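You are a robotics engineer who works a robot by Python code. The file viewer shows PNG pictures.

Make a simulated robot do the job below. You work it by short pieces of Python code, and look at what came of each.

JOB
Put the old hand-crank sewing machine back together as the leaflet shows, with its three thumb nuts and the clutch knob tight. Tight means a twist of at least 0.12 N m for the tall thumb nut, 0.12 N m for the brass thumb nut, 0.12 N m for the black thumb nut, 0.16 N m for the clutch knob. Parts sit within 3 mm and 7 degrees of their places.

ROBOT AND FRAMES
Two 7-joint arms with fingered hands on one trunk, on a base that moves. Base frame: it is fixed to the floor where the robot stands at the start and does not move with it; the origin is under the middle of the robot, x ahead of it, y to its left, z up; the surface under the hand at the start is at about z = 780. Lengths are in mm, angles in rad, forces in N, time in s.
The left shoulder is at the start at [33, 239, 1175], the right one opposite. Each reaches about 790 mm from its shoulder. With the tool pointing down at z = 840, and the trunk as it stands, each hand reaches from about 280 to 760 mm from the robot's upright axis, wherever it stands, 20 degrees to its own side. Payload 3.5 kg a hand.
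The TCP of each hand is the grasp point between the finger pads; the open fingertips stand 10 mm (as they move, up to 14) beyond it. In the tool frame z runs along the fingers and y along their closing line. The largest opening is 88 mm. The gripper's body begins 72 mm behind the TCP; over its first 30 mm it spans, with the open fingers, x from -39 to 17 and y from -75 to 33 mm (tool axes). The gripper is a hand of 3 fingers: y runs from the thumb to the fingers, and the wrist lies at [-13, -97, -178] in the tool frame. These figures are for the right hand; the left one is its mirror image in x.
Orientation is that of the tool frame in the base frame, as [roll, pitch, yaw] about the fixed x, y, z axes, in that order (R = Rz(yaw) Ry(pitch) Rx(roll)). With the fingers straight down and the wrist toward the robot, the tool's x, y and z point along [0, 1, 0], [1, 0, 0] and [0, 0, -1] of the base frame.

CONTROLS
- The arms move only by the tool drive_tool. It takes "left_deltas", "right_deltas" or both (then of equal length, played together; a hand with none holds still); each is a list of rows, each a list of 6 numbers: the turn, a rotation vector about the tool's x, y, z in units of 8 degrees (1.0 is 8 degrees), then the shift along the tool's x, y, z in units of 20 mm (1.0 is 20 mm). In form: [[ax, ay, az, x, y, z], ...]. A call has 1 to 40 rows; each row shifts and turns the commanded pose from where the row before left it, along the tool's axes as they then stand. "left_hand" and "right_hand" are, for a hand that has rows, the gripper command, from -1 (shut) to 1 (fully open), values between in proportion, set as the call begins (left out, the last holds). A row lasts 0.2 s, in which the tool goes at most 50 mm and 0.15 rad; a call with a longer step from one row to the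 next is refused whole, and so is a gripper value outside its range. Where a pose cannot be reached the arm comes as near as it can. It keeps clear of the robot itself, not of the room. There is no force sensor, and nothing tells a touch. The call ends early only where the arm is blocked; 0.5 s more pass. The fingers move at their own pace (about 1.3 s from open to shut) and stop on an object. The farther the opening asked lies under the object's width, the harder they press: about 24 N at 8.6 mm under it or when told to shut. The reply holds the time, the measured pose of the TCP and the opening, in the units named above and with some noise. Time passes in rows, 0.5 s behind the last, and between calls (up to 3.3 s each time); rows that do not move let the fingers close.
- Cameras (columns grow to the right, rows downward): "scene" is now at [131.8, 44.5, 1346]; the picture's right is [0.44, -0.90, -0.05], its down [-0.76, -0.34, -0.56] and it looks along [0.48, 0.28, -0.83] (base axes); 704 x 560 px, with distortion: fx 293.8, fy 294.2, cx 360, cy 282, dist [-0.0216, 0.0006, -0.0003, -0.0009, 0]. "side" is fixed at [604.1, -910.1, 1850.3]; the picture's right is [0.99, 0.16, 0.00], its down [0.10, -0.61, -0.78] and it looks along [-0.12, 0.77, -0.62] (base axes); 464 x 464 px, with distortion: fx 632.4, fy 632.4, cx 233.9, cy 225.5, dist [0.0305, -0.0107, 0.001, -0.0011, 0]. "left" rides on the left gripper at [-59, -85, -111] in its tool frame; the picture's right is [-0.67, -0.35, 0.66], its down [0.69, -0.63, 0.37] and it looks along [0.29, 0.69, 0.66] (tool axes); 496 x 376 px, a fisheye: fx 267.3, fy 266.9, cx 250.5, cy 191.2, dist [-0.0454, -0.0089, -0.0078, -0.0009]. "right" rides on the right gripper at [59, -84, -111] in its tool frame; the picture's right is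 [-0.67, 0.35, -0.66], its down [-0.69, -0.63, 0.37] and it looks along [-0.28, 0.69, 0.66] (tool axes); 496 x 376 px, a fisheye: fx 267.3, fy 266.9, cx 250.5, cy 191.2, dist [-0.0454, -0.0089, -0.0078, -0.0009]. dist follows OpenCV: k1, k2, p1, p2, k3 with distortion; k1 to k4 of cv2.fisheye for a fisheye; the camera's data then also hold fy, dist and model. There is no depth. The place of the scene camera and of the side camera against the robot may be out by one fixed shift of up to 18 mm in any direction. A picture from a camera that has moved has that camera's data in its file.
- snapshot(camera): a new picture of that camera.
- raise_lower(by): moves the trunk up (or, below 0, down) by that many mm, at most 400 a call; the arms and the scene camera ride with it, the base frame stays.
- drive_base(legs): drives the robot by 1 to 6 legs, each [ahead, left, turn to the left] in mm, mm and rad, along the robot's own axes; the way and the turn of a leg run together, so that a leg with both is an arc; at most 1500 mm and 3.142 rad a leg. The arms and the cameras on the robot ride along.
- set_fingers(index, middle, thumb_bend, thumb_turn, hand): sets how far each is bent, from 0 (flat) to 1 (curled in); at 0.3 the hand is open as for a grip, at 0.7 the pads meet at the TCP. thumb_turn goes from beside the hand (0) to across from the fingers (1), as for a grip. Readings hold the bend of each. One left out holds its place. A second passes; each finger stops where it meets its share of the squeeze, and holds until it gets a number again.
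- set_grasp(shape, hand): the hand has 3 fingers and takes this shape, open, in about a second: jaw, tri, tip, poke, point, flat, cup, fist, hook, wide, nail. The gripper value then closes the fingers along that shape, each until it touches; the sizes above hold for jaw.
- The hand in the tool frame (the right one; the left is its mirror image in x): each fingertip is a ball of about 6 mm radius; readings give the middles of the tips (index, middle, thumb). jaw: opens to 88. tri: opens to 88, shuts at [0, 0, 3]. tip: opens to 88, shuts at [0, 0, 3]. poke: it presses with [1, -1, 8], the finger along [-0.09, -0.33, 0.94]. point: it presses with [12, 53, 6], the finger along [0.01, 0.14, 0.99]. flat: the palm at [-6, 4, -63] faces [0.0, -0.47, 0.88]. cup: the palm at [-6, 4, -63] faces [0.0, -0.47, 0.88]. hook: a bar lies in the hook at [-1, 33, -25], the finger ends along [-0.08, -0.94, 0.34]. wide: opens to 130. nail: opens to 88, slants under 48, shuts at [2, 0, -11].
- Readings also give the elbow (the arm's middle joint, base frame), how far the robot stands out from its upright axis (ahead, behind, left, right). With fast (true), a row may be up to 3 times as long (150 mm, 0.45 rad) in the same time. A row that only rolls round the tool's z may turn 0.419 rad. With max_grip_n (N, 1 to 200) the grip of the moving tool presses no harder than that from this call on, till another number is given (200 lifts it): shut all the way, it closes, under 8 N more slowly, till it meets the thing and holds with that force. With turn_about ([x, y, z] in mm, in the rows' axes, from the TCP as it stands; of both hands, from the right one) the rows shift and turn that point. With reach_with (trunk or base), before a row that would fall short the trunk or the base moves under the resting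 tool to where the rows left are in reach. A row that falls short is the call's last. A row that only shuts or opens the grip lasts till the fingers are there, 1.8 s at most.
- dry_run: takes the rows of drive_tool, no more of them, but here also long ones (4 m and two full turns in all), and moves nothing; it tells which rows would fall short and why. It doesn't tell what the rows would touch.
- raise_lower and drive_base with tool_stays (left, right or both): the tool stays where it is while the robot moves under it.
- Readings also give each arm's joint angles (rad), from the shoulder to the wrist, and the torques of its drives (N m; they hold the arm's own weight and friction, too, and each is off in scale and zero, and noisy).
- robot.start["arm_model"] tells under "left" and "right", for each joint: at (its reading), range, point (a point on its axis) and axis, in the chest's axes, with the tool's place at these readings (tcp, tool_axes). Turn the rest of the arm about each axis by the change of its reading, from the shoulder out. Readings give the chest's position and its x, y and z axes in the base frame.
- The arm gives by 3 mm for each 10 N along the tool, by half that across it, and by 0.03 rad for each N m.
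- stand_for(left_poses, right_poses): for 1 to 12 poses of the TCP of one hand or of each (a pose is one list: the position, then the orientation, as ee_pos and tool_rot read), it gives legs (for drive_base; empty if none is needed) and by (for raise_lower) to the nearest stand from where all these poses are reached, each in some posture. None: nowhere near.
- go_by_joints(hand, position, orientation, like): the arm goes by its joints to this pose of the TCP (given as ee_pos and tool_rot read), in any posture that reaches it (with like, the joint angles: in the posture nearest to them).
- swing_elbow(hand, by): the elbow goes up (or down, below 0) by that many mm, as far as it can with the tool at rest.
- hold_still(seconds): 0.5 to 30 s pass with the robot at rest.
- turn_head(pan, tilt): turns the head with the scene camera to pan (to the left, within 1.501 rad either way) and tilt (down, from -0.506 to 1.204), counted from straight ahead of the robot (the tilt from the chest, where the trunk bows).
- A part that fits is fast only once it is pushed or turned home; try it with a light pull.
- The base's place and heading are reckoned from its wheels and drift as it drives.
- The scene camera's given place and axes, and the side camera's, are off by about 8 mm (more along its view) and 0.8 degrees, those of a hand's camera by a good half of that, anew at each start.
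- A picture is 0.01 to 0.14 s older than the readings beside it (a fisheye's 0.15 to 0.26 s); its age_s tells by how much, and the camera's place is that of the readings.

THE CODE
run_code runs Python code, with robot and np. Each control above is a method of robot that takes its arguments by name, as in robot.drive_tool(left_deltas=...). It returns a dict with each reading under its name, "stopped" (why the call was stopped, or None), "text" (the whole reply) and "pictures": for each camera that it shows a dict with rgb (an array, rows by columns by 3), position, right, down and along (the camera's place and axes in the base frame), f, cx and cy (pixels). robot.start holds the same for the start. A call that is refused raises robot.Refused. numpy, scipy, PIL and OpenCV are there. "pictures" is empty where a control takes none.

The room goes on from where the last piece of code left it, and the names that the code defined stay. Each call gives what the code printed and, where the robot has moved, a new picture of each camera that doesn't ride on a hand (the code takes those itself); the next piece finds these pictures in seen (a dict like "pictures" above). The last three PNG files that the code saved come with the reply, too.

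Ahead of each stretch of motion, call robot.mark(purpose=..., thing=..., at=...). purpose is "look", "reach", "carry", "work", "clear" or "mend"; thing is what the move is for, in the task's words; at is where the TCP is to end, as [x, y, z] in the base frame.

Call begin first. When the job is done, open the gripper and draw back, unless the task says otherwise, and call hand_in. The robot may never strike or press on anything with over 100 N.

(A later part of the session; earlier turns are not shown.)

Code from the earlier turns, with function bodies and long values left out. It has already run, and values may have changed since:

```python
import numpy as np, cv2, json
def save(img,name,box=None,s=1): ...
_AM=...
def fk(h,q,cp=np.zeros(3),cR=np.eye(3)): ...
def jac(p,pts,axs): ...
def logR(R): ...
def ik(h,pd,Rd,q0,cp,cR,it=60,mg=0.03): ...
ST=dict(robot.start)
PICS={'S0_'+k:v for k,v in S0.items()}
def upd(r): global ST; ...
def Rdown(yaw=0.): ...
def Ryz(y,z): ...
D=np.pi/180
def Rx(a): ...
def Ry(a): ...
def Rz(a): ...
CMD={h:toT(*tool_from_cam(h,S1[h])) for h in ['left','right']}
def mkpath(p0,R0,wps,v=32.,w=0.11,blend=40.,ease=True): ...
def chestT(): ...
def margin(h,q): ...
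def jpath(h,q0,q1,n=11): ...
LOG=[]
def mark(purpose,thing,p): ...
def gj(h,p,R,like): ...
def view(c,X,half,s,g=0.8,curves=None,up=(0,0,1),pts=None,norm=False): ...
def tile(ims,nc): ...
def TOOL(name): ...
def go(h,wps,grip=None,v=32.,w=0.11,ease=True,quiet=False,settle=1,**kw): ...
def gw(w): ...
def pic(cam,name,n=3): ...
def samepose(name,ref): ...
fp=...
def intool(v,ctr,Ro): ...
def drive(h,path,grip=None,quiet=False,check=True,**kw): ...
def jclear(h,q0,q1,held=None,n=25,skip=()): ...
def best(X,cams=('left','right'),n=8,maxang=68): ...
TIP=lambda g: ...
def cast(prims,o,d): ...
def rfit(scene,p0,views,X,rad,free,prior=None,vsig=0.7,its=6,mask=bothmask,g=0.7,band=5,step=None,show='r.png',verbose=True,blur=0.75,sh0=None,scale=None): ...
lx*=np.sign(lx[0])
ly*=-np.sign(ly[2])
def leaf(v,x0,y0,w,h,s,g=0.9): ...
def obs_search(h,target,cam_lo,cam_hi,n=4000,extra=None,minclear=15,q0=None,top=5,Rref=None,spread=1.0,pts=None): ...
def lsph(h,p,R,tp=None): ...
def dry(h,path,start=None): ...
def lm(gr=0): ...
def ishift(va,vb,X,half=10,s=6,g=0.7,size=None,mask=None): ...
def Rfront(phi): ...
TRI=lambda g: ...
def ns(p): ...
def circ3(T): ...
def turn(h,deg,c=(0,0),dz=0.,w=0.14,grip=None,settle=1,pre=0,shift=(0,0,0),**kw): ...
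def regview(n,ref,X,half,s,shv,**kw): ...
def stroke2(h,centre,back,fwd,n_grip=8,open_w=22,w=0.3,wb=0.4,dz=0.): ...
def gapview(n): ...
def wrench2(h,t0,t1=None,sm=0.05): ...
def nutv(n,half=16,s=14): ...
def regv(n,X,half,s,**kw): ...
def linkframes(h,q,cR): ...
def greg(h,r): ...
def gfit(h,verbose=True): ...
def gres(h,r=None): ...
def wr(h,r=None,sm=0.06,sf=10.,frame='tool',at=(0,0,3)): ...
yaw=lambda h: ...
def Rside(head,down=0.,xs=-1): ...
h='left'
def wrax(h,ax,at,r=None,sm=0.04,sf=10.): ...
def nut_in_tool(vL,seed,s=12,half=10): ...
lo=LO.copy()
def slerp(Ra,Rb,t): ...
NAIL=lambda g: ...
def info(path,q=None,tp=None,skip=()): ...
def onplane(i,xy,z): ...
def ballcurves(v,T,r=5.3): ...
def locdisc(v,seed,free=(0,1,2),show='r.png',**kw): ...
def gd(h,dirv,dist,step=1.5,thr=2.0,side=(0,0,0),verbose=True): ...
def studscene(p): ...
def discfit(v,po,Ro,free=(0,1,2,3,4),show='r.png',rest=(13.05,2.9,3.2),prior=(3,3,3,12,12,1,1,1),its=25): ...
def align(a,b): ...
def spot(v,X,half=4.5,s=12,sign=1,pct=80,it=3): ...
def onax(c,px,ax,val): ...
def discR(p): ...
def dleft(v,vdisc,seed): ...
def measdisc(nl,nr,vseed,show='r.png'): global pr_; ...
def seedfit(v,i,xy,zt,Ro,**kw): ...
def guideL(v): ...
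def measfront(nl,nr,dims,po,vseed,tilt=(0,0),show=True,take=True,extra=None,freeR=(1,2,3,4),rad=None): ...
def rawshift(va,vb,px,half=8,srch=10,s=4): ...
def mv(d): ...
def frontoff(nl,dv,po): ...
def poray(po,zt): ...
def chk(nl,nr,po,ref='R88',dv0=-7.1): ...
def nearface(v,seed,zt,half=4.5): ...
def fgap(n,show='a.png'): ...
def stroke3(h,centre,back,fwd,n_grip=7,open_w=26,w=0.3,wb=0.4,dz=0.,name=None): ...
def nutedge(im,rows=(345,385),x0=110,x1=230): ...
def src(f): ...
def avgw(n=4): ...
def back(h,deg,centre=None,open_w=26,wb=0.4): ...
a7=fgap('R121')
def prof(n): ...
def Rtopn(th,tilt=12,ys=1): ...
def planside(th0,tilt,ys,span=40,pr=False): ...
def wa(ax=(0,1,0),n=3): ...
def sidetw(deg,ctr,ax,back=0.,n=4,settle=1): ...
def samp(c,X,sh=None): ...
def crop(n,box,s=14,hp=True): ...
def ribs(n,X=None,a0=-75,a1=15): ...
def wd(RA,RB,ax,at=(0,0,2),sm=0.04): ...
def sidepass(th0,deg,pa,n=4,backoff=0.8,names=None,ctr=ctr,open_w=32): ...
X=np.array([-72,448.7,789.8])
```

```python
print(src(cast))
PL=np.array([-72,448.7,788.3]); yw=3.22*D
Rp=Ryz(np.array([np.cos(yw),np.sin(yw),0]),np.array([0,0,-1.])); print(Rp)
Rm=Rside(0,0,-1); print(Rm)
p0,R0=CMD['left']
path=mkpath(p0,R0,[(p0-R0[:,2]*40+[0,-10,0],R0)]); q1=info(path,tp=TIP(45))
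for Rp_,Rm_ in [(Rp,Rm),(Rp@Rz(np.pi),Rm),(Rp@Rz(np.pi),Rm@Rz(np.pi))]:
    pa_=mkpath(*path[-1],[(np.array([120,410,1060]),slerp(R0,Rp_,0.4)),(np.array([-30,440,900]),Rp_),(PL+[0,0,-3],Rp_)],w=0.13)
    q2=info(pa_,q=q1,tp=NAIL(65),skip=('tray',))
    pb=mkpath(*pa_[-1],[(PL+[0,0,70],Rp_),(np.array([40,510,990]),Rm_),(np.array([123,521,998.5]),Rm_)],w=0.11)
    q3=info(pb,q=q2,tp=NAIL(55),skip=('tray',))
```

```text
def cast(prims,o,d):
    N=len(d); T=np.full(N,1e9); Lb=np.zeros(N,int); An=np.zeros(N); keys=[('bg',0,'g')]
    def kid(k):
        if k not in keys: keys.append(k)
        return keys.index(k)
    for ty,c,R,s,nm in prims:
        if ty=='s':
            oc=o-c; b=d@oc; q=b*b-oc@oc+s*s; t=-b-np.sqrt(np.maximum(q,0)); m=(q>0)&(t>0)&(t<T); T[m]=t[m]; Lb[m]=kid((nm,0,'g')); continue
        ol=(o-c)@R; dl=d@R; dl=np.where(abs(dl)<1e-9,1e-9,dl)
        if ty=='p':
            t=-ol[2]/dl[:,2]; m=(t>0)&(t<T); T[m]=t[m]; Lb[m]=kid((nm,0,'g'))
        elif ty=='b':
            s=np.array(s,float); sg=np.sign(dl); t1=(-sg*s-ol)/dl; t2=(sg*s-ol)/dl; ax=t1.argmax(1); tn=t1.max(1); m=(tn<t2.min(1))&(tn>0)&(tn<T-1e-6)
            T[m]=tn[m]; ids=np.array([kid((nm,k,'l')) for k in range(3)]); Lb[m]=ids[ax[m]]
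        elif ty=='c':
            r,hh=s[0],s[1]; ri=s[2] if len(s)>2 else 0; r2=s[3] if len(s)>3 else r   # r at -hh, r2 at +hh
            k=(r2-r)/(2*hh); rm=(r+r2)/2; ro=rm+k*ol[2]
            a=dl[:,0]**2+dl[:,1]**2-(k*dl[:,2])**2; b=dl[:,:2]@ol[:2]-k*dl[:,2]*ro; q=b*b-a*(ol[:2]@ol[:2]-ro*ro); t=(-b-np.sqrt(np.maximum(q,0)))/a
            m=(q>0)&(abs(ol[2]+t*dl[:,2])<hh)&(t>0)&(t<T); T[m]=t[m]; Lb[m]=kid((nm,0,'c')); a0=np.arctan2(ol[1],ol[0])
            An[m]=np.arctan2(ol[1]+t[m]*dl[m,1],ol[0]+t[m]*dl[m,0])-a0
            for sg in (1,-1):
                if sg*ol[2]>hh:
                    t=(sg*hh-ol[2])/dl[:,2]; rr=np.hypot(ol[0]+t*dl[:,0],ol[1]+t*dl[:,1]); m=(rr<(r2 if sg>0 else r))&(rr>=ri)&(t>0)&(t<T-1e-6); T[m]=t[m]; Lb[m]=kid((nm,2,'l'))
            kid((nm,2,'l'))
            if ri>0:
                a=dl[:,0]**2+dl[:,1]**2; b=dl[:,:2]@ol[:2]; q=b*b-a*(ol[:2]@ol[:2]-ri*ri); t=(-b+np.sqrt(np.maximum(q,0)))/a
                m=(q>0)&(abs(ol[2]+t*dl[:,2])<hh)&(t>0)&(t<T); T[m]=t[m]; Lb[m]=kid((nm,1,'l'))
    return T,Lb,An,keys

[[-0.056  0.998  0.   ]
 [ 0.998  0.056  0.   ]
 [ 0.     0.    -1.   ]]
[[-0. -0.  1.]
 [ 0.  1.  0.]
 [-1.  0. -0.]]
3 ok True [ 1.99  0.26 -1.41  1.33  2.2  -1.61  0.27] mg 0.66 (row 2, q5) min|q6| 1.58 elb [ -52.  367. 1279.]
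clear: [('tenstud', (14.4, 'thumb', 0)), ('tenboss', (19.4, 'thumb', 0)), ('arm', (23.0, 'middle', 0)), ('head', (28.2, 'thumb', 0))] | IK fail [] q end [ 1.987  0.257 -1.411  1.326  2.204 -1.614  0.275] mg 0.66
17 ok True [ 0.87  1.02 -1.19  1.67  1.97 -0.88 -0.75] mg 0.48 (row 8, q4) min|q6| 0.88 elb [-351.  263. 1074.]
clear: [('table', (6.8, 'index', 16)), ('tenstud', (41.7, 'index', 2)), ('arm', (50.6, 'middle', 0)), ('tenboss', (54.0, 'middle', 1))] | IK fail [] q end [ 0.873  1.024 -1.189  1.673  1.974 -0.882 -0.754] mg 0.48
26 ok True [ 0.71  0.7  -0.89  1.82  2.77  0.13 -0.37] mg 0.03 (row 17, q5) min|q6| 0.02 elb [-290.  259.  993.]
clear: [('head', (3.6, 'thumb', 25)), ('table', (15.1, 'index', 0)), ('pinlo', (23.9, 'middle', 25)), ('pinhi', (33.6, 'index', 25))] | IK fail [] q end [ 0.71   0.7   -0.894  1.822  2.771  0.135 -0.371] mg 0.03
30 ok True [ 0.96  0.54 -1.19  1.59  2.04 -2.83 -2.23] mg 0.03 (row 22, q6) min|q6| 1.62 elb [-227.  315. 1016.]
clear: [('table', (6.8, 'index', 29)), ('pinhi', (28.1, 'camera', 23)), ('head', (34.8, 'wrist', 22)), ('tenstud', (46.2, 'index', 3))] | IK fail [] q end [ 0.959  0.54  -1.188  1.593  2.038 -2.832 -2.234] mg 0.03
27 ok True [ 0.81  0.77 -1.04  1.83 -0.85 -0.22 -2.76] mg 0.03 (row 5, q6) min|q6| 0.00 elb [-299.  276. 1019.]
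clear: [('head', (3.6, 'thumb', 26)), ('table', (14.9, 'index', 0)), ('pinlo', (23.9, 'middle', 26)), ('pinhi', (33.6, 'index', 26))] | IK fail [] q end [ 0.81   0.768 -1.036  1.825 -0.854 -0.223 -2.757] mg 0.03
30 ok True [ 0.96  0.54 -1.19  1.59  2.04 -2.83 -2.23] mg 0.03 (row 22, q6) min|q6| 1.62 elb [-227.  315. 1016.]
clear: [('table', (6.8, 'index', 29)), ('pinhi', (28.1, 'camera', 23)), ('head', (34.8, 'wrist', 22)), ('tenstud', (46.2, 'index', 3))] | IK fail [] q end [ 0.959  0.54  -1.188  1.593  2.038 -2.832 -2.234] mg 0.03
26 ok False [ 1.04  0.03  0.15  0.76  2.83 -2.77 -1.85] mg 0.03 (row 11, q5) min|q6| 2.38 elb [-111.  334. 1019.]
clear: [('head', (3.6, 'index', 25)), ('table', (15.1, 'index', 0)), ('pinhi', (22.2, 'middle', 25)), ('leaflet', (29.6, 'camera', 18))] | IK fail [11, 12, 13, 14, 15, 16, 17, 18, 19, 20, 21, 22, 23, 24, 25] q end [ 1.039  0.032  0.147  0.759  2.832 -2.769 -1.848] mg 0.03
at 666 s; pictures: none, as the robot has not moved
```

```python
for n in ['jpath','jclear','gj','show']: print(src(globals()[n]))
print(_AM['left']['rng'])
def swing(h,p,R,q0,steps=40,ds=0.08):
    cp,cR=chestT(); out=[]
    for sg in (1,-1):
        q=np.array(q0,float); prev=None
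        for i in range(steps):
            pp,RR,pts,axs=fk(h,q,cp,cR); J=jac(pp,pts,axs); n=np.linalg.svd(J)[2][-1]
            if prev is None: n=n*sg
            elif n@prev<0: n=-n
            prev=n; q,ok,pts=ik(h,p,R,q+n*ds,cp,cR)
            if not ok or margin(h,q).min()<0.06: break
            out.append((sg*(i+1),q.copy(),pts[3]))
    return sorted(out,key=lambda x:x[0])
hov=PL+[0,0,35]
qh=ik(h,hov,Rp,np.array([0.873,1.024,-1.189,1.673,1.974,-0.882,-0.754]),*chestT())[0]
for i,q,e in swing(h,hov,Rp,qh)[::3]:
    if e[2]>1100: continue
    print(i,q.round(2),e.round(),end='  -> ')
    pb=mkpath(hov,Rp,[(PL+[0,0,70],Rp),(np.array([40,510,990]),Rm),(np.array([123,521,998.5]),Rm)],w=0.11); info(pb,q=q)
```

```text
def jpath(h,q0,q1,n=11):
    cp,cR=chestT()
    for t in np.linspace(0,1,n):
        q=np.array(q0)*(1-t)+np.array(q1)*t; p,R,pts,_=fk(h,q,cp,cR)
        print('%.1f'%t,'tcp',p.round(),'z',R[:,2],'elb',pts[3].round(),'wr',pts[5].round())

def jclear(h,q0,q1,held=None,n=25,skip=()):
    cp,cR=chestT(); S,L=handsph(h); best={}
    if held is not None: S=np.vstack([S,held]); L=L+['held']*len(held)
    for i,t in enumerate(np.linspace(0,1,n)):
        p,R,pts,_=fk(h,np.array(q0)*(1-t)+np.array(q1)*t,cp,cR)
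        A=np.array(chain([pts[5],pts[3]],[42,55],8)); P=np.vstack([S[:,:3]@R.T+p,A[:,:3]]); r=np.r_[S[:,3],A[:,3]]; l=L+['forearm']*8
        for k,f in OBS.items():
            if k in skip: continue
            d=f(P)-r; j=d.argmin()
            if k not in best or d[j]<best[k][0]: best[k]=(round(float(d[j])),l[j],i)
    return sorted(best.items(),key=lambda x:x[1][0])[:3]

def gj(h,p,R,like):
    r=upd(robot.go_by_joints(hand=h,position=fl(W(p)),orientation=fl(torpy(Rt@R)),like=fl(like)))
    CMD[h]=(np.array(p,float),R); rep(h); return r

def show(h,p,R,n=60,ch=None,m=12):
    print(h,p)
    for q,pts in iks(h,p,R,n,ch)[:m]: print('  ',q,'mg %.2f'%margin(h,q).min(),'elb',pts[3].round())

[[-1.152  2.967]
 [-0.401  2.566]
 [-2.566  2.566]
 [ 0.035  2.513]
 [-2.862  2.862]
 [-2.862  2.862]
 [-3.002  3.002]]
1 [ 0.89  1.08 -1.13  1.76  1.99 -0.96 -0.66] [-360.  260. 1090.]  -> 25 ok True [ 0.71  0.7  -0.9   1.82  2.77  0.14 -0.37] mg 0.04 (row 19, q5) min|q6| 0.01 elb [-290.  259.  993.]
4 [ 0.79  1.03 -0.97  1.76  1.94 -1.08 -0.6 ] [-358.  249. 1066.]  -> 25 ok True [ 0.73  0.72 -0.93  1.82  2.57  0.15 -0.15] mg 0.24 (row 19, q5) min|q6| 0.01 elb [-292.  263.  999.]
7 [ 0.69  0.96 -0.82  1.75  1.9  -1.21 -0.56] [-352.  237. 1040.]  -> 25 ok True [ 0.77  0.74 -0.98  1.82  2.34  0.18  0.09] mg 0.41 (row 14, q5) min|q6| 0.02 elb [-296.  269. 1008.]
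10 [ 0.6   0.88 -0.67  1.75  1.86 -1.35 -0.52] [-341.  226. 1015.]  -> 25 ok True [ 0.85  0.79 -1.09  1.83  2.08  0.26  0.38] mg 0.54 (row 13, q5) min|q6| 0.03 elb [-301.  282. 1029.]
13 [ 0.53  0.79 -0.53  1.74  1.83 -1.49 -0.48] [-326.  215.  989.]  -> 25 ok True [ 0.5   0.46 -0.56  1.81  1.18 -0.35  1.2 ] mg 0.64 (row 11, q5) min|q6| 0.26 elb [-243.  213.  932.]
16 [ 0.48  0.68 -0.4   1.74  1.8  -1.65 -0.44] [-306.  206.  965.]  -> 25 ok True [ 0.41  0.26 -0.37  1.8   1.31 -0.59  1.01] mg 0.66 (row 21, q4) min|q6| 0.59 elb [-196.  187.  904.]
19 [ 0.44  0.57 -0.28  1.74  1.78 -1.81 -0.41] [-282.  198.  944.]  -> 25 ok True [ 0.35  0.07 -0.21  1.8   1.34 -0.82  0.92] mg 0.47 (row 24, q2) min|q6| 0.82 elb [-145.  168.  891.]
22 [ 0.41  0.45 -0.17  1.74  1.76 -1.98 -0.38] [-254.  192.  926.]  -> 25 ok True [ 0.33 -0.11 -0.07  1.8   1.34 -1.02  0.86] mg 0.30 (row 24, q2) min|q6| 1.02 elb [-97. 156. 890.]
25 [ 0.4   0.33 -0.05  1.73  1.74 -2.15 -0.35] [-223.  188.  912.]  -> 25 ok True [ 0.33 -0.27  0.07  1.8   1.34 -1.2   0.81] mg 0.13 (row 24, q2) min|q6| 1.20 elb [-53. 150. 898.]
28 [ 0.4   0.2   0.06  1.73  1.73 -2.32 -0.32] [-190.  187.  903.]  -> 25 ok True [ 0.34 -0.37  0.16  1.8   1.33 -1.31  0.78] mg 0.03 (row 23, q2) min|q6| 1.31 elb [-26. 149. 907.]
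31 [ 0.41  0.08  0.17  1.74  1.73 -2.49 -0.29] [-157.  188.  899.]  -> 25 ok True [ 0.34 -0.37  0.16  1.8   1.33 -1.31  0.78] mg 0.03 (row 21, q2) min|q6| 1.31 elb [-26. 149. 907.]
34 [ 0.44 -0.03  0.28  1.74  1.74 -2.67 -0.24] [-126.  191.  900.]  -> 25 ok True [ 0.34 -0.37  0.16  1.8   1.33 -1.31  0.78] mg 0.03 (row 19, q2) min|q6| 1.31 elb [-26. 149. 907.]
at 666 s; pictures: none, as the robot has not moved
```

```python
ex=[lsph('left',np.array([uu,521,998.5]),Rm,NAIL(55)) for uu in (60,123)]
ex+=[lsph('left',np.array([108,521,1033.3]),Rx(a*D)@Rm,TRI(45)) for a in range(-130,131,20)]
ex+=[lsph('left',np.array([112,521,1035]),Rx(a*D)@Ryz(np.array([0,1.,0]),np.array([0.25,0,-1.])/np.hypot(1,.25)),TIP(45)) for a in (-30,0,30)]
ex=np.vstack(ex)
res=[]
for Rref in [CMD['right'][1],Rfront(90),Rfront(-90),Rfront(0),Rside(150,20,1),Rside(150,20,-1)]:
    for q0 in [None]:
        res+=obs_search('right',[115,521,1020],[104,370,990],[119,410,1090],n=2500,extra=ex,minclear=18,top=2,Rref=Rref,pts=[[113,521,963],[105,521,1045]])
    print('--')
```

```text
--
--
--
--
--
--
at 666 s; pictures: none, as the robot has not moved
```

```python
res=[]
for Rref in [CMD['right'][1],Rfront(90),Rfront(-90),Rfront(0),Rfront(45),Rfront(-45),Rdown(0)]:
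    res+=obs_search('right',[115,521,1020],[100,330,930],[120,400,1130],n=6000,extra=ex,minclear=15,top=2,Rref=Rref,pts=[[113,521,963],[105,521,1045]],q0=np.array([0.8,0.5,-0.6,1.7,0.,-1.,0.]) if Rref is not CMD['right'][1] else None)
    print('--')
print([(r['clock'],np.round(c[0]).tolist(),r['right_joint angles']) for hh,c,r in LOG if hh=='right'][-8:])
```

```text
--
cost 6.57 tcp [192. 504. 936.] rot [ 21.  69. -65.] cam [115. 374. 930.] px [157.  88.] clear 18 [-0.055 -0.094 -0.449  1.849 -1.846 -0.618  2.39 ]
cost 6.75 tcp [208. 480. 974.] rot [ 22.  85. -70.] cam [120. 357. 973.] px [ 82. 181.] clear 19 [-0.138 -0.18  -0.465  1.933 -1.949 -0.727  2.648]
--
--
cost 6.55 tcp [ 170.  439. 1014.] rot [ 57. -17. -60.] cam [103. 331. 931.] px [232. 133.] clear 18 [ 0.233  0.065 -0.941  2.08  -1.07  -1.475  0.546]
cost 6.67 tcp [216. 436. 998.] rot [ 39.  41. -76.] cam [108. 334. 969.] px [113. 108.] clear 20 [-0.162 -0.087 -0.683  2.163 -1.531 -0.947  1.536]
--
cost 6.39 tcp [220. 486. 960.] rot [ 32.  66. -74.] cam [117. 376. 946.] px [103.  96.] clear 20 [-0.098 -0.145 -0.48   1.911 -1.833 -0.816  2.284]
cost 6.44 tcp [214. 482. 969.] rot [ 27.  70. -72.] cam [119. 364. 962.] px [ 96. 128.] clear 17 [-0.143 -0.18  -0.462  1.975 -1.846 -0.674  2.274]
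--
cost 6.46 tcp [ 179.  439. 1034.] rot [ 58. -41. -62.] cam [111. 337. 945.] px [264. 108.] clear 16 [ 0.385  0.007 -0.954  1.993 -0.932 -1.804  0.303]
--
--
[(15.7, [275.0, 432.0, 915.0], [1.662, 1.412, -2.199, 2.344, -0.44, -0.602, 2.271])]
at 666 s; pictures: none, as the robot has not moved
```

```python
p0,R0=CMD['left']; pr_=p0-R0[:,2]*32+[0,-22,0]
q1=info(mkpath(p0,R0,[(p0-R0[:,2]*16+[0,-6,0],R0),(pr_,R0)]),tp=TIP(45))
qh=ik(h,hov,Rp,np.array([0.47,0.66,-0.38,1.74,1.8,-1.68,-0.44]),*chestT())[0]; print(qh)
jpath(h,q1,qh); print(jclear(h,q1,qh))
```

```text
3 ok True [ 1.98  0.28 -1.42  1.39  2.18 -1.59  0.31] mg 0.68 (row 2, q2) min|q6| 1.57 elb [ -58.  369. 1279.]
clear: [('tenstud', (14.0, 'thumb', 0)), ('tenboss', (20.5, 'thumb', 0)), ('arm', (23.9, 'middle', 0)), ('head', (29.0, 'thumb', 0))] | IK fail [] q end [ 1.981  0.276 -1.42   1.392  2.184 -1.593  0.312] mg 0.68
[ 0.471  0.663 -0.379  1.74   1.798 -1.681 -0.439]
0.0 tcp [ 216.  441. 1054.] z [-0.504  0.208 -0.838] elb [ -58.  369. 1279.] wr [ 224.  417. 1256.]
0.1 tcp [ 209.  440. 1035.] z [-0.426  0.153 -0.892] elb [ -83.  382. 1241.] wr [ 200.  435. 1238.]
0.2 tcp [ 198.  442. 1017.] z [-0.343  0.099 -0.934] elb [-108.  388. 1201.] wr [ 172.  452. 1218.]
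0.3 tcp [182. 447. 999.] z [-0.258  0.05  -0.965] elb [-134.  387. 1161.] wr [ 139.  469. 1196.]
0.4 tcp [162. 454. 980.] z [-0.175  0.011 -0.984] elb [-160.  379. 1122.] wr [ 103.  484. 1172.]
0.5 tcp [137. 461. 959.] z [-0.101 -0.015 -0.995] elb [-186.  364. 1085.] wr [  63.  494. 1144.]
0.6 tcp [106. 468. 935.] z [-0.04  -0.029 -0.999] elb [-212.  342. 1050.] wr [  19.  500. 1115.]
0.7 tcp [ 69. 471. 908.] z [ 0.004 -0.031 -0.999] elb [-236.  315. 1020.] wr [ -27.  500. 1085.]
0.8 tcp [ 27. 470. 880.] z [ 0.027 -0.024 -0.999] elb [-260.  282.  994.] wr [ -74.  492. 1055.]
0.9 tcp [-21. 463. 851.] z [ 0.025 -0.012 -1.   ] elb [-282.  245.  975.] wr [-122.  478. 1027.]
1.0 tcp [-72. 449. 823.] z [ 0.  0. -1.] elb [-302.  204.  961.] wr [-169.  456. 1001.]
[('head', (-12, 'palm', 12)), ('guide', (-7, 'palm', 13)), ('tenstud', (-4, 'middle', 10))]
at 666 s; pictures: none, as the robot has not moved
```

```python
pth=mkpath(p0,R0,[(p0-R0[:,2]*16+[0,-6,0],R0,16),(pr_+[0,-8,0],R0),(np.array([85,415,1020]),slerp(R0,Rp,0.8))],w=0.13,v=40)
q1=info(pth,tp=TIP(45)); print(jclear(h,q1,qh)); print(dry(h,pth))
mark('clear','brass thumb nut',pth[-1][0]); drive(h,pth)
print(jclear(h,np.array(ST['left_joint angles']),qh))
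fg=fgap('R126'); save(tile([a7,fg],2),'a.png')
```

```text
8 ok True [ 1.55  0.9  -1.25  2.03  1.97 -1.18  0.21] mg 0.49 (row 7, q4) min|q6| 1.18 elb [-272.  353. 1213.]
clear: [('tenstud', (12.4, 'thumb', 0)), ('tenboss', (16.6, 'thumb', 0)), ('arm', (19.2, 'middle', 0)), ('guide', (24.4, 'thumb', 0))] | IK fail [] q end [ 1.552  0.904 -1.246  2.027  1.967 -1.179  0.214] mg 0.49
[('tray', (27, 'thumb', 24)), ('table', (32, 'thumb', 24)), ('head', (37, 'middle', 10))]
every row is in reach
left t 668.5 pos [  84.268  412.74  1019.9  ] err [-0.732 -2.26  -0.1  ] rot err deg [0.248 0.088 0.197] w 34.6 q [1.56, 0.901, -1.246, 2.04, 1.953, -1.185, 0.244] elb [-275.  351. 1214.] chest z 1179.9
[('tray', (27, 'thumb', 24)), ('table', (32, 'thumb', 24)), ('head', (40, 'middle', 10))]
at 668 s; pictures: scene, side, a.png
```

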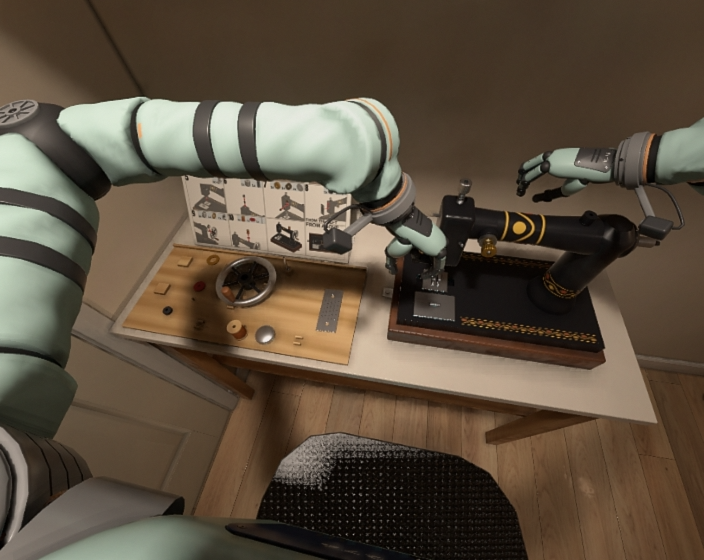

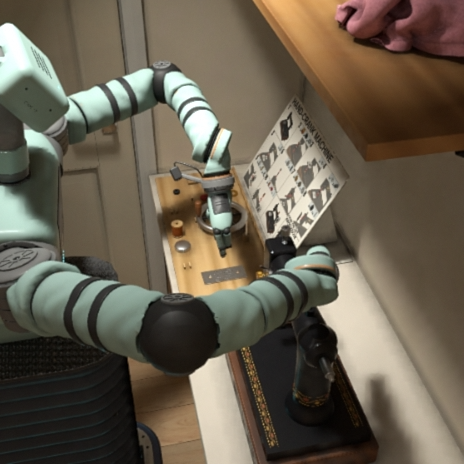

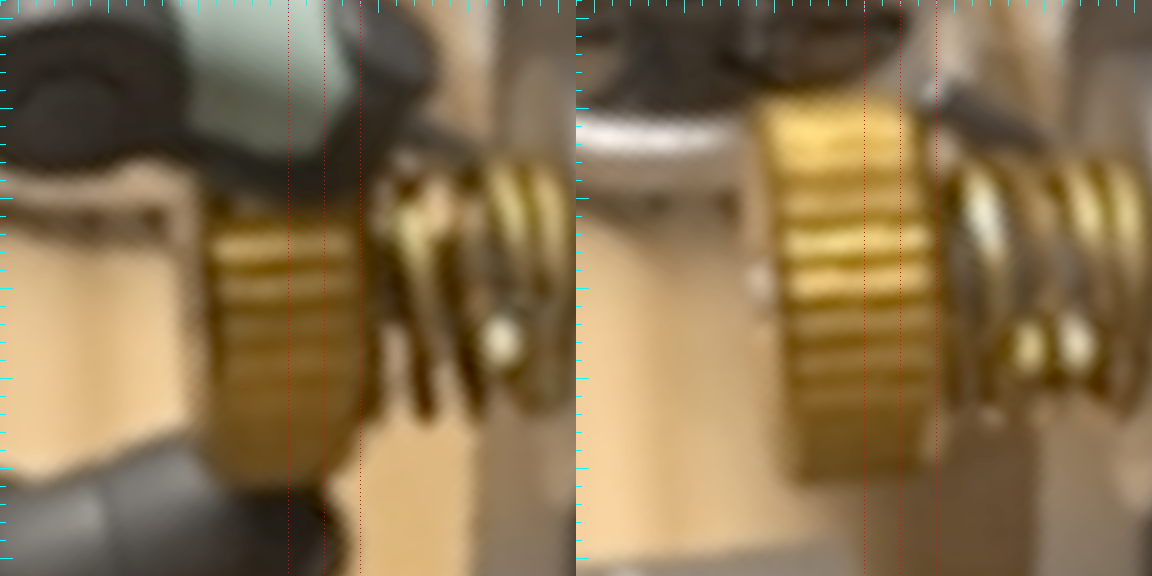

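```python
for n in ['R119','R121','R126']:
    ss=[ishift('R99',n,X,half=hf)[0] for X,hf in [([235,510,1045],(16,12)),([144,530,1085],(14,14)),([160,505,1055],(14,10))]]
    s=np.mean(ss,0); im=regview(n,'R99',[196.5,470,1028],(26,16),18,s,g=1.0).astype(float).mean(2); r=im[350:395].mean(0); x0=230+72; x1=340+72
    g=np.gradient(cv2.GaussianBlur(r[None],(0,0),3)[0]); w=np.clip(-g[x0:x1],0,None)**2; print(n,np.round(ss,2).tolist(),round((w*np.arange(x0,x1)).sum()/w.sum()/18,2))
pic('left','L177')
mark('reach','face plate',PL+[0,0,-4])
gj(h,hov,Rp,qh)
upd(robot.set_grasp(shape='nail',hand='left'))
go(h,[(PL+[0,0,14],Rp)],grip=gw(55),v=10,settle=2)
pic('left','L178'); print(ST['left_fingertips'])
save(tile([PICS['L177']['rgb'],PICS['L178']['rgb']],2),'a.png')
```

```text
R119 [[-0.7, -0.9], [-0.21, 0.02], [-0.1, -0.56]] 21.44
R121 [[-0.82, -1.13], [-0.29, -0.19], [-0.3, -0.83]] 21.59
R126 [[0.01, -0.08], [0.06, 0.22], [0.28, 0.17]] 22.0
left t 671.0 pos [-71.39  449.301 824.   ] err [0.61  0.601 0.7  ] rot err deg [-0.008  0.148 -0.069] w 34.5 q [0.499, 0.712, -0.435, 1.758, 1.81, -1.623, -0.429] elb [-312.  207.  970.] chest z 1177.4
left t 673.8 pos [-73.204 448.164 801.5  ] err [-1.204 -0.536 -0.8  ] rot err deg [-0.008  0.148 -0.069] w 57.0 q [0.466, 0.67, -0.426, 1.712, 1.766, -1.611, -0.49] elb [-306.  201.  957.] chest z 1177.8
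[[-1.7, 24.2, -6.3], [7.5, -2.9, -42.2], [-0.2, -25.2, -5.5]]
at 674 s; pictures: scene, side, a.png
```

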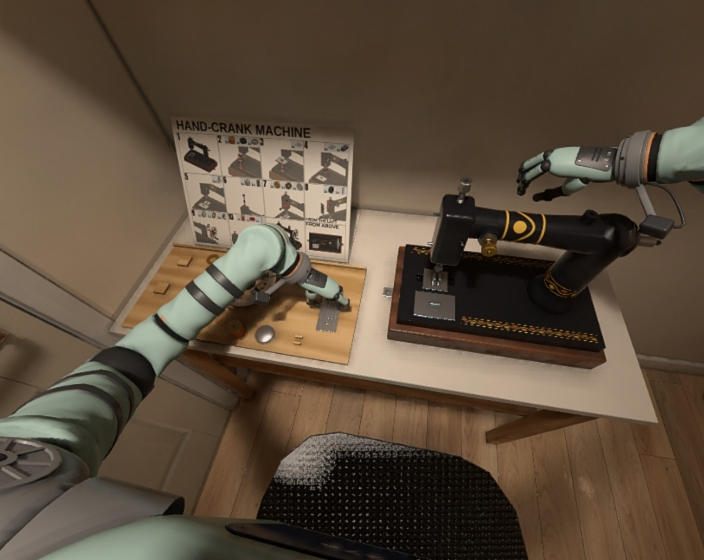

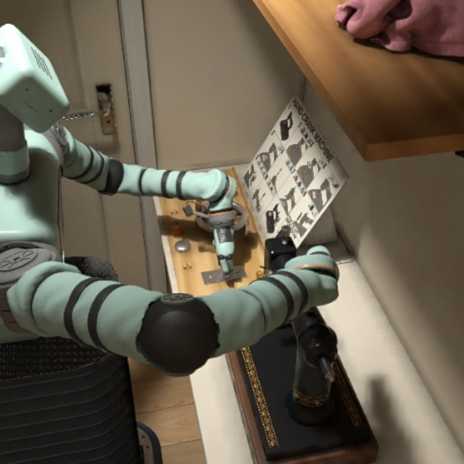

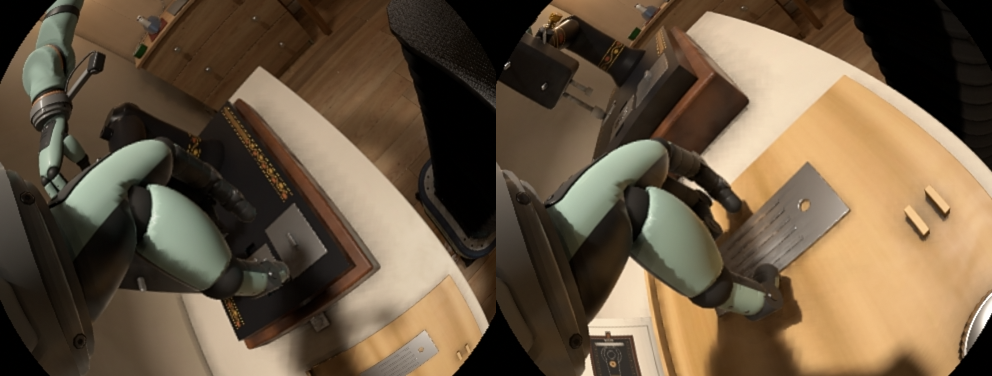

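```python
pic('right','R127',n=8); samepose('R127','R52')
out=[]
for n in ['R109','R115','R119','R121','R126','R127']:
    ss=[ishift('R99',n,X,half=hf)[0] for X,hf in [([235,510,1045],(16,12)),([144,530,1085],(14,14)),([160,505,1055],(14,10))]]
    s=np.mean(ss,0); im=regview(n,'R99',[196.5,480,1026],(26,14),11,s,g=0.7); im[::5,::55]=(255,0,0); cv2.putText(im,n,(2,20),0,.6,(0,255,255),1); out.append(im)
    im=regview(n,'R99',[196.5,470,1028],(26,16),18,s,g=1.0).astype(float).mean(2); r=im[350:395].mean(0); x0=230+72; x1=340+72
    g=np.gradient(cv2.GaussianBlur(r[None],(0,0),3)[0]); w=np.clip(-g[x0:x1],0,None)**2; print(n,np.round(ss,2).tolist(),round((w*np.arange(x0,x1)).sum()/w.sum()/18,2))
save(tile(out,2),'a.png')
```

```text
R109 [[-0.68, -0.86], [-0.21, -0.01], [-0.13, -0.54]] 18.39
R115 [[-0.72, -1.03], [-0.21, -0.14], [-0.09, -0.69]] 20.12
R119 [[-0.7, -0.9], [-0.21, 0.02], [-0.1, -0.56]] 21.44
R121 [[-0.82, -1.13], [-0.29, -0.19], [-0.3, -0.83]] 21.59
R126 [[0.01, -0.08], [0.06, 0.22], [0.28, 0.17]] 22.0
R127 [[-0.19, -0.25], [-0.05, -0.05], [-0.04, -0.18]] 21.98
at 674 s; pictures: a.png
```

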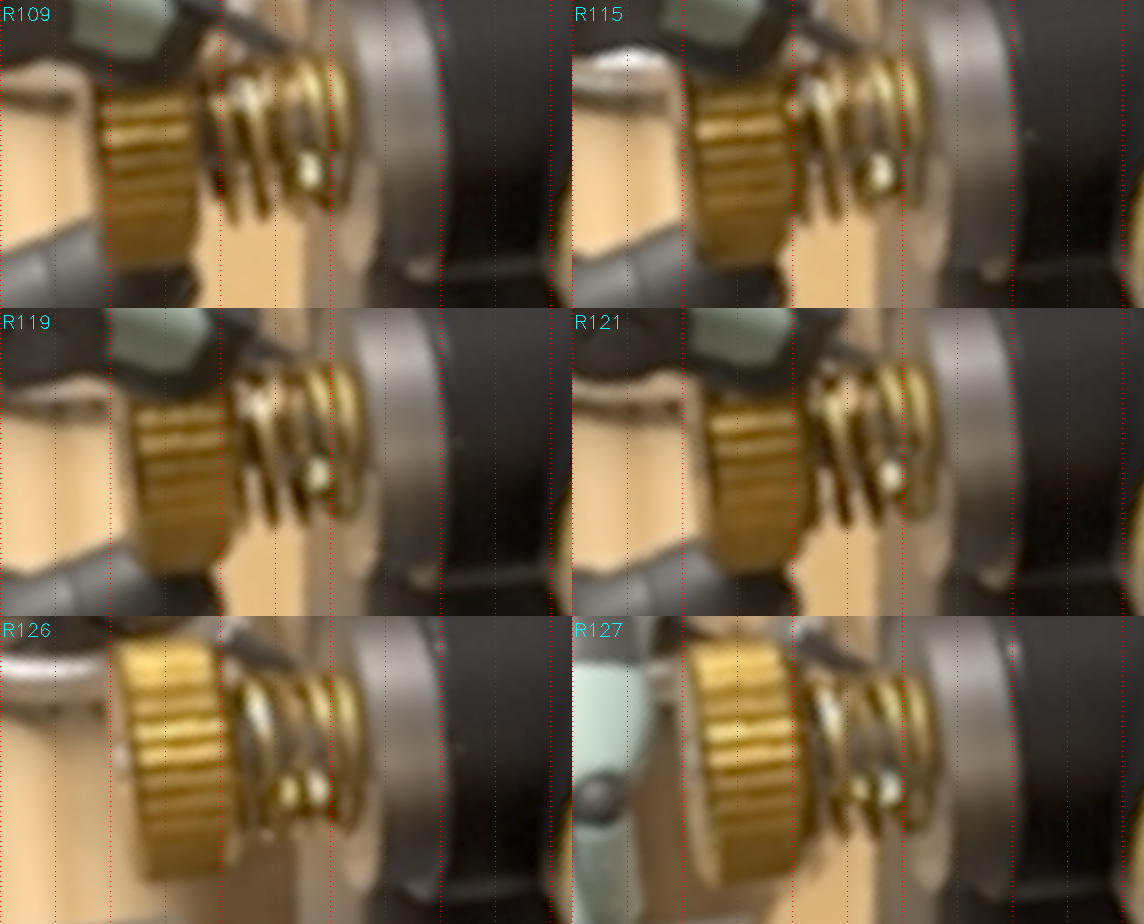

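```python
r=upd(robot.hold_still(seconds=0.5)); print(r['left_fingertips'],r['left_width'])
pic('left','L179',n=5)
def platesc(ctr,R,th=1.5,hw=22.0,hl=52.8):
    o=[('b',ctr,R,(hl,hw,th),'pl')]
    for s in (1,-1): o.append(('c',ctr+R@np.array([s*35.1,0,-th+0.0]),R,(3.6,0.02),'hole'))
    return o
def platefit(v,po,Ro,free=(0,1,2,3,4,5),prior=(4,4,4,4,4,4,1),th=1.5,show='r.png',its=25,gr=2):
    pt_,Rt_=TOOL(v)
    def sc(p): return platesc(pt_+Rt_@p[:3],Rt_@Rx(p[3]*D)@Ry(p[4]*D)@Rz(p[5]*D)@Ro,th=p[6])
    p=rfit(sc,np.r_[po,0,0,0,th],[v],pt_+Rt_@po,60,list(free),prior=list(prior),vsig=0,blur=0.6,mask=lm(gr),its=its,show=show,verbose=True,scale=7)
    Rn=Rx(p[3]*D)@Ry(p[4]*D)@Rz(p[5]*D)@Ro; print(v,'in tool',p[:3].round(1),'rot deg',(logR(Rn)/D).round(1)); return p[:3],Rn
po,Ro=intool('L179',PL,Rp); print(po,logR(Ro)/D)
pf,Rf=platefit('L179',po,Ro,free=(0,1,2,5,6))
```

```text
[[-0.4, 33.7, -6.0], [6.7, -2.2, -39.9], [-0.5, -33.7, -7.4]] 56.0
[ 0.353  0.858 12.627] [-0.129  0.079 -0.215]
rfit [ 1.358  0.781 12.752  0.     0.    -0.03   1.195] 
  sd [0.065 0.064 0.099 0.062 0.049] last step 0.02 sig [np.float64(7.7)] sh 
L179 in tool [ 1.4  0.8 12.8] rot deg [-0.1  0.1 -0.2]
at 674 s; pictures: scene, side, r.png
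```

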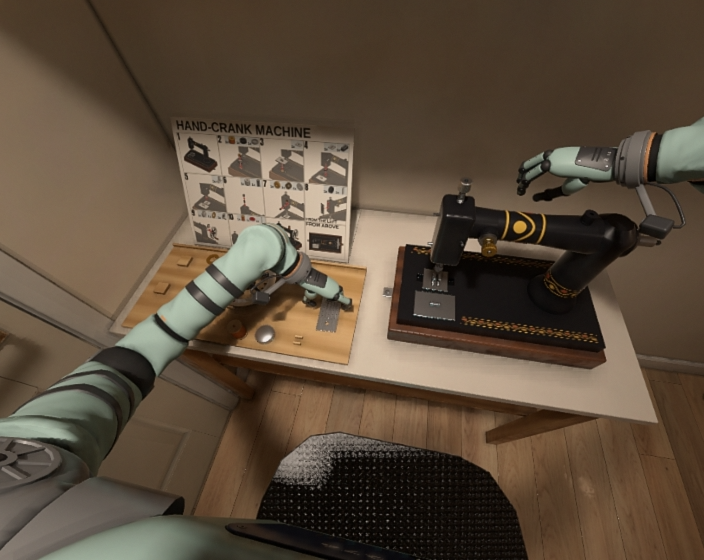

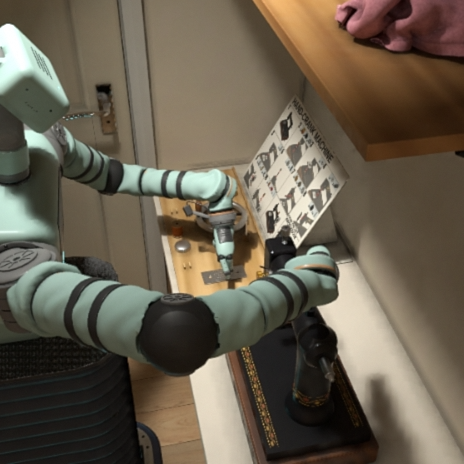

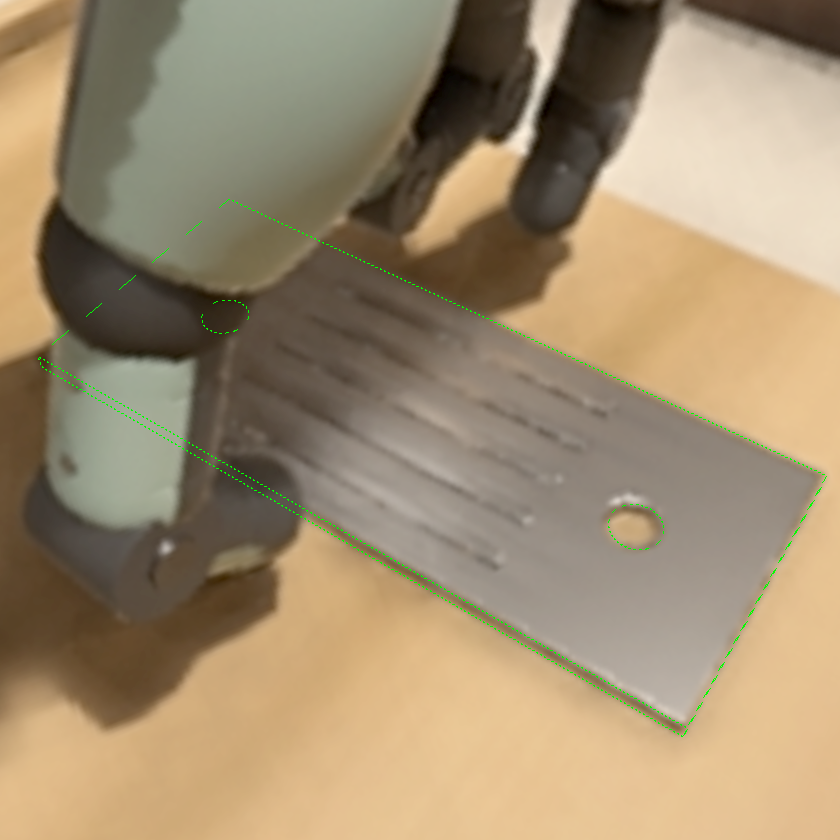

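```python
p,R=CMD[h]; tgt=p+R@np.array([1.4+1.3,0.8+0.2,13.0])
go(h,[(tgt,R)],grip=gw(47),v=4,settle=3)
pic('left','L180'); print(ST['left_fingertips'],wr(h,frame='table'))
pf,Rf=platefit('L180',np.array([-1.3,-0.2,0]),Rf,free=(0,1,2,5),th=1.3)
```

```text
left t 676.5 pos [-71.533 452.344 788.4  ] err [-0.38   0.892 -0.9  ] rot err deg [-0.008  0.148 -0.069] w 47.8 q [0.466, 0.646, -0.431, 1.665, 1.744, -1.593, -0.534] elb [-300.  200.  955.] chest z 1177.8
[[0.3, 28.7, -9.9], [8.1, -3.1, -39.8], [0.2, -30.3, -11.3]] (array([ 0.1,  0.2, -0.3]), array([-0.011, -0.005, -0.04 ]), 0.055)
rfit [-2.311  0.03   0.177  0.     0.    -0.056  1.3  ] 
  sd [0.06  0.065 0.086 0.061] last step 0.03 sig [np.float64(8.0)] sh 
L180 in tool [-2.3  0.   0.2] rot deg [-0.1  0.1 -0.3]
at 677 s; pictures: scene, side, r.png
```

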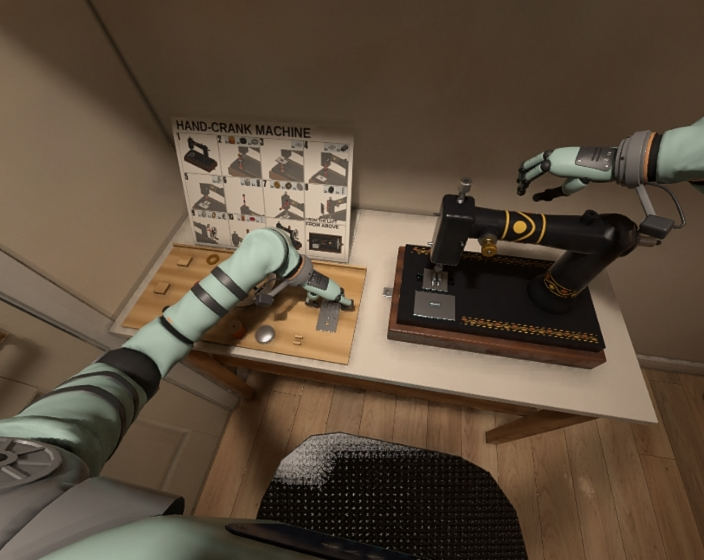

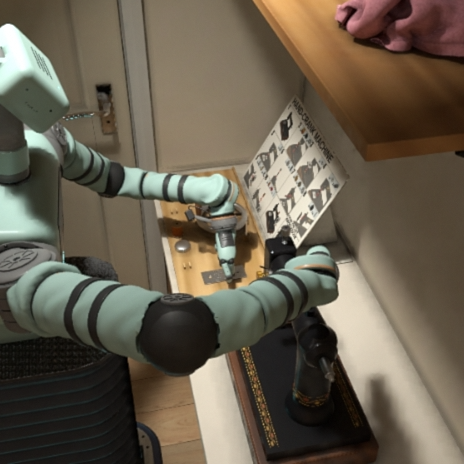

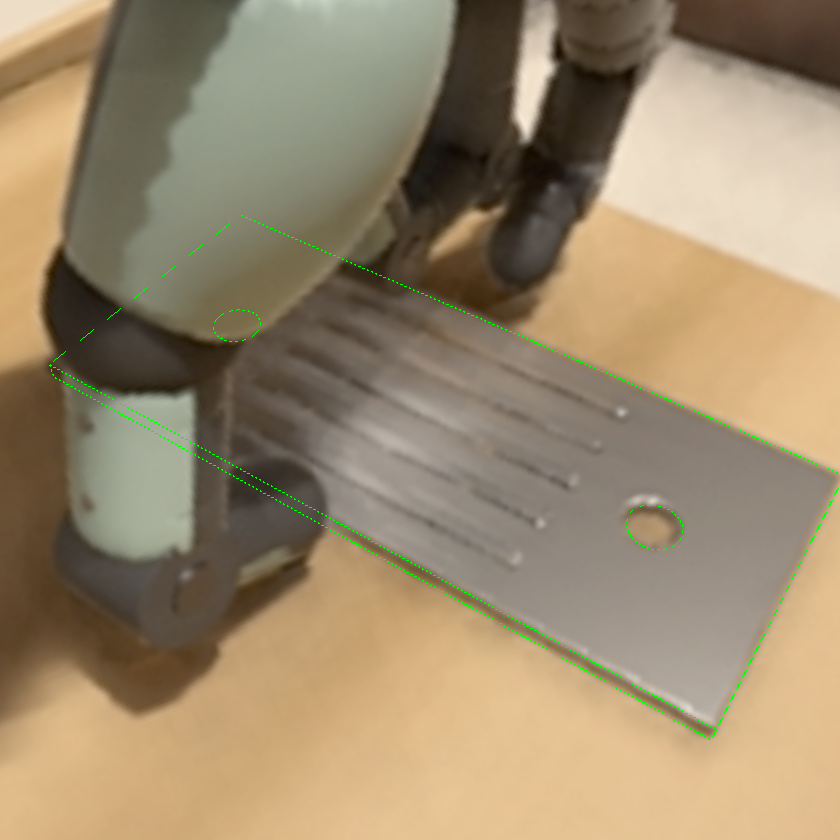

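```python
R=CMD[h][1]
gd(h,[0,0,-1],2.5,step=2.5,side=R@np.array([-1.5,0.4,0]))
gd(h,[0,0,-1],5,step=1.2,thr=2.0)
pic('left','L181'); pf,Rf=platefit('L181',pf+[1.5,-0.4,-5],Rf,free=(0,1,2,5),th=1.3)
```

```text
s 2.5 cmd [-70.7 450.  786.8] err [-1.3  1.2  0.6] F [-0.9 -0.6  0.9] [0.3, 28.7, -9.9] [0.2, -30.3, -11.3]
  s 1.2 cmd [-70.7 450.  785.6] err [-0.5  1.  -0.2] F [-0.1 -0.2  0.3] [0.3, 28.7, -9.9] [0.2, -30.3, -11.3]
  s 2.4 cmd [-70.7 450.  784.4] err [0.4 0.2 0.3] F [-0.3 -0.5  0.3] [0.3, 28.7, -9.9] [0.2, -30.3, -11.3]
  s 3.6 cmd [-70.7 450.  783.2] err [0.  0.1 0. ] F [-0.3 -0.8  2.7] [0.0, 28.7, -11.5] [0.2, -30.3, -11.3]
rfit [-1.209 -1.173 -3.703  0.     0.     0.134  1.3  ] 
  sd [0.057 0.066 0.087 0.056] last step 0.04 sig [np.float64(8.1)] sh 
L181 in tool [-1.2 -1.2 -3.7] rot deg [-0.1  0.1 -0.2]
at 679 s; pictures: scene, side, r.png
```

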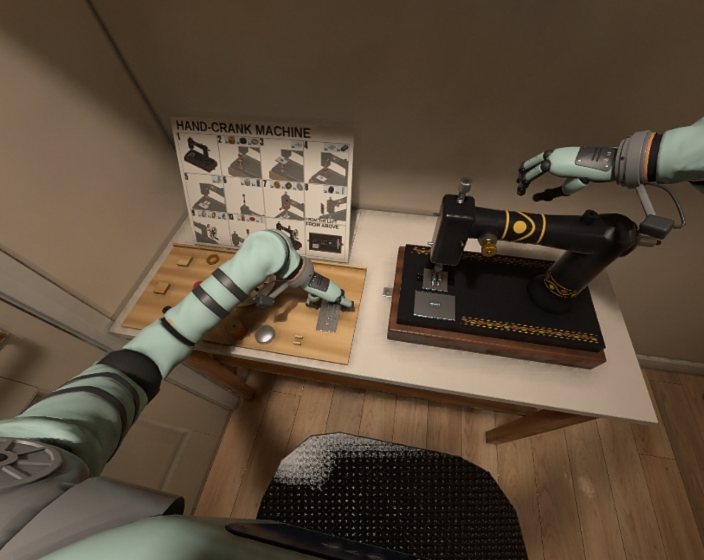

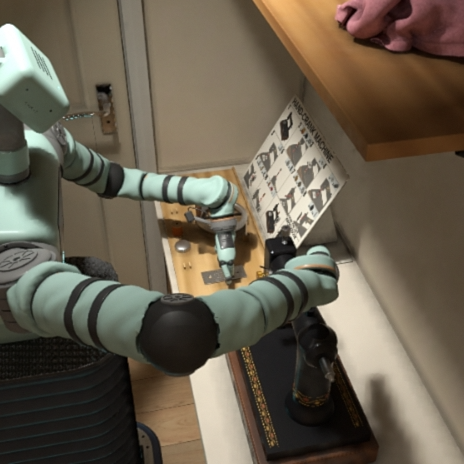

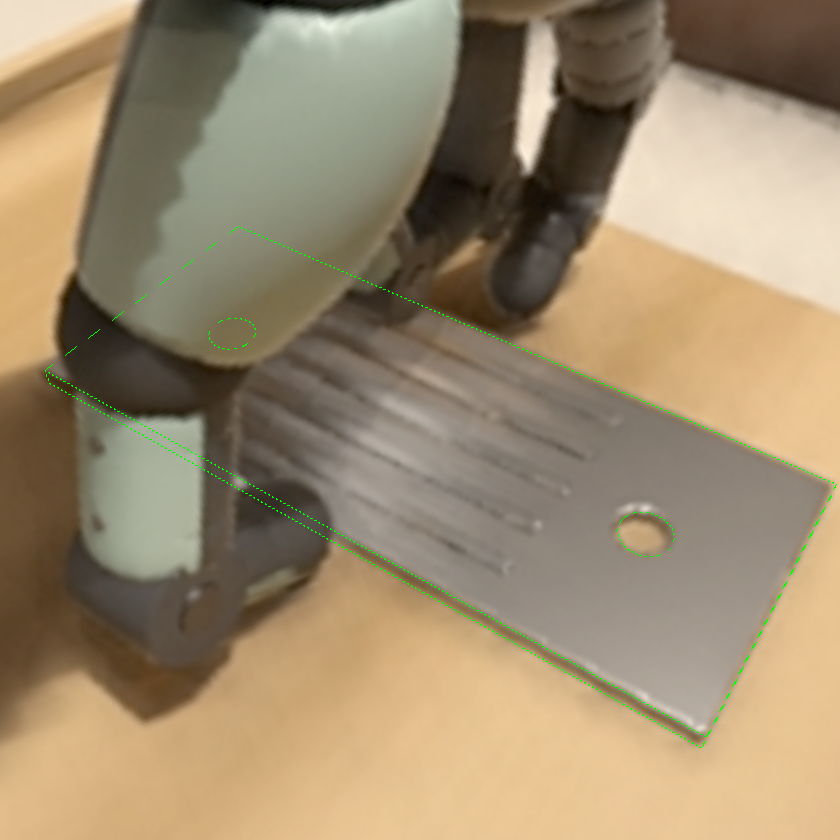

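```python
p,R=CMD[h]
drive(h,[(p+[0,0,-0.7],R)]*5,grip=-1,max_grip_n=7,quiet=True); print(ST['left_fingertips'],ST['left_width'],wr(h,frame='table'))
pic('left','L182',n=2)
mark('carry','face plate',np.array([123,521,998.5]))
p,R=CMD[h]; drive(h,[(p+[0,0,4],R),(p+[0,0,10],R)],quiet=True); print(ST['left_fingertips'],ST['left_width'],wr(h,frame='table'))
pic('left','L183',n=2)
upd(robot.hold_still(seconds=1.0)); pic('left','L184',n=2); print(ST['left_fingertips'],ST['left_width'],wr(h,frame='table'))
for n in ('L182','L183','L184'):
    pf,Rf=platefit(n,pf,Rf,th=1.3)
save(tile([view(n,TOOL(n)[0]+TOOL(n)[1]@np.array([-10,0,-5.]),45,5.5,g=0.7) for n in ('L182','L184')],2),'a.png')
```

```text
[[-0.3, 24.9, -11.5], [7.7, -2.5, -43.1], [0.6, -26.2, -10.5]] 39.3 (array([-1.3,  1. ,  3.4]), array([ 0.01 ,  0.002, -0.046]), 0.055)
[[-0.3, 24.9, -11.5], [8.1, -3.6, -46.5], [-0.9, -25.7, -11.3]] 38.9 (array([-0.3,  0.2, -0.5]), array([ 0.012,  0.023, -0.021]), 0.055)
[[-0.3, 24.9, -11.5], [8.1, -1.6, -49.0], [-0.9, -25.7, -11.3]] 38.2 (array([ 0.1,  0.3, -1.5]), array([ 0.006,  0.008, -0.019]), 0.055)
rfit [-0.778 -0.742 -5.429  0.005  0.818 -0.434  1.3  ] 
  sd [0.057 0.074 0.098 0.087 0.127 0.085] last step 0.03 sig [np.float64(8.2)] sh 
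L182 in tool [-0.8 -0.7 -5.4] rot deg [-0.1  0.9 -0.6]
rfit [-0.656 -0.295 -4.139  3.752  4.254  0.234  1.3  ] 
  sd [0.053 0.047 0.067 0.084 0.104 0.079] last step 0.06 sig [np.float64(8.2)] sh 
L183 in tool [-0.7 -0.3 -4.1] rot deg [ 3.6  5.2 -0.2]
rfit [-0.344 -1.005 -4.39   1.06   0.32   0.65   1.3  ] 
  sd [0.057 0.073 0.109 0.1   0.115 0.089] last step 0.02 sig [np.float64(9.4)] sh 
L184 in tool [-0.3 -1.  -4.4] rot deg [4.6 5.5 0.5]
at 682 s; pictures: scene, side, r.png, a.png
```

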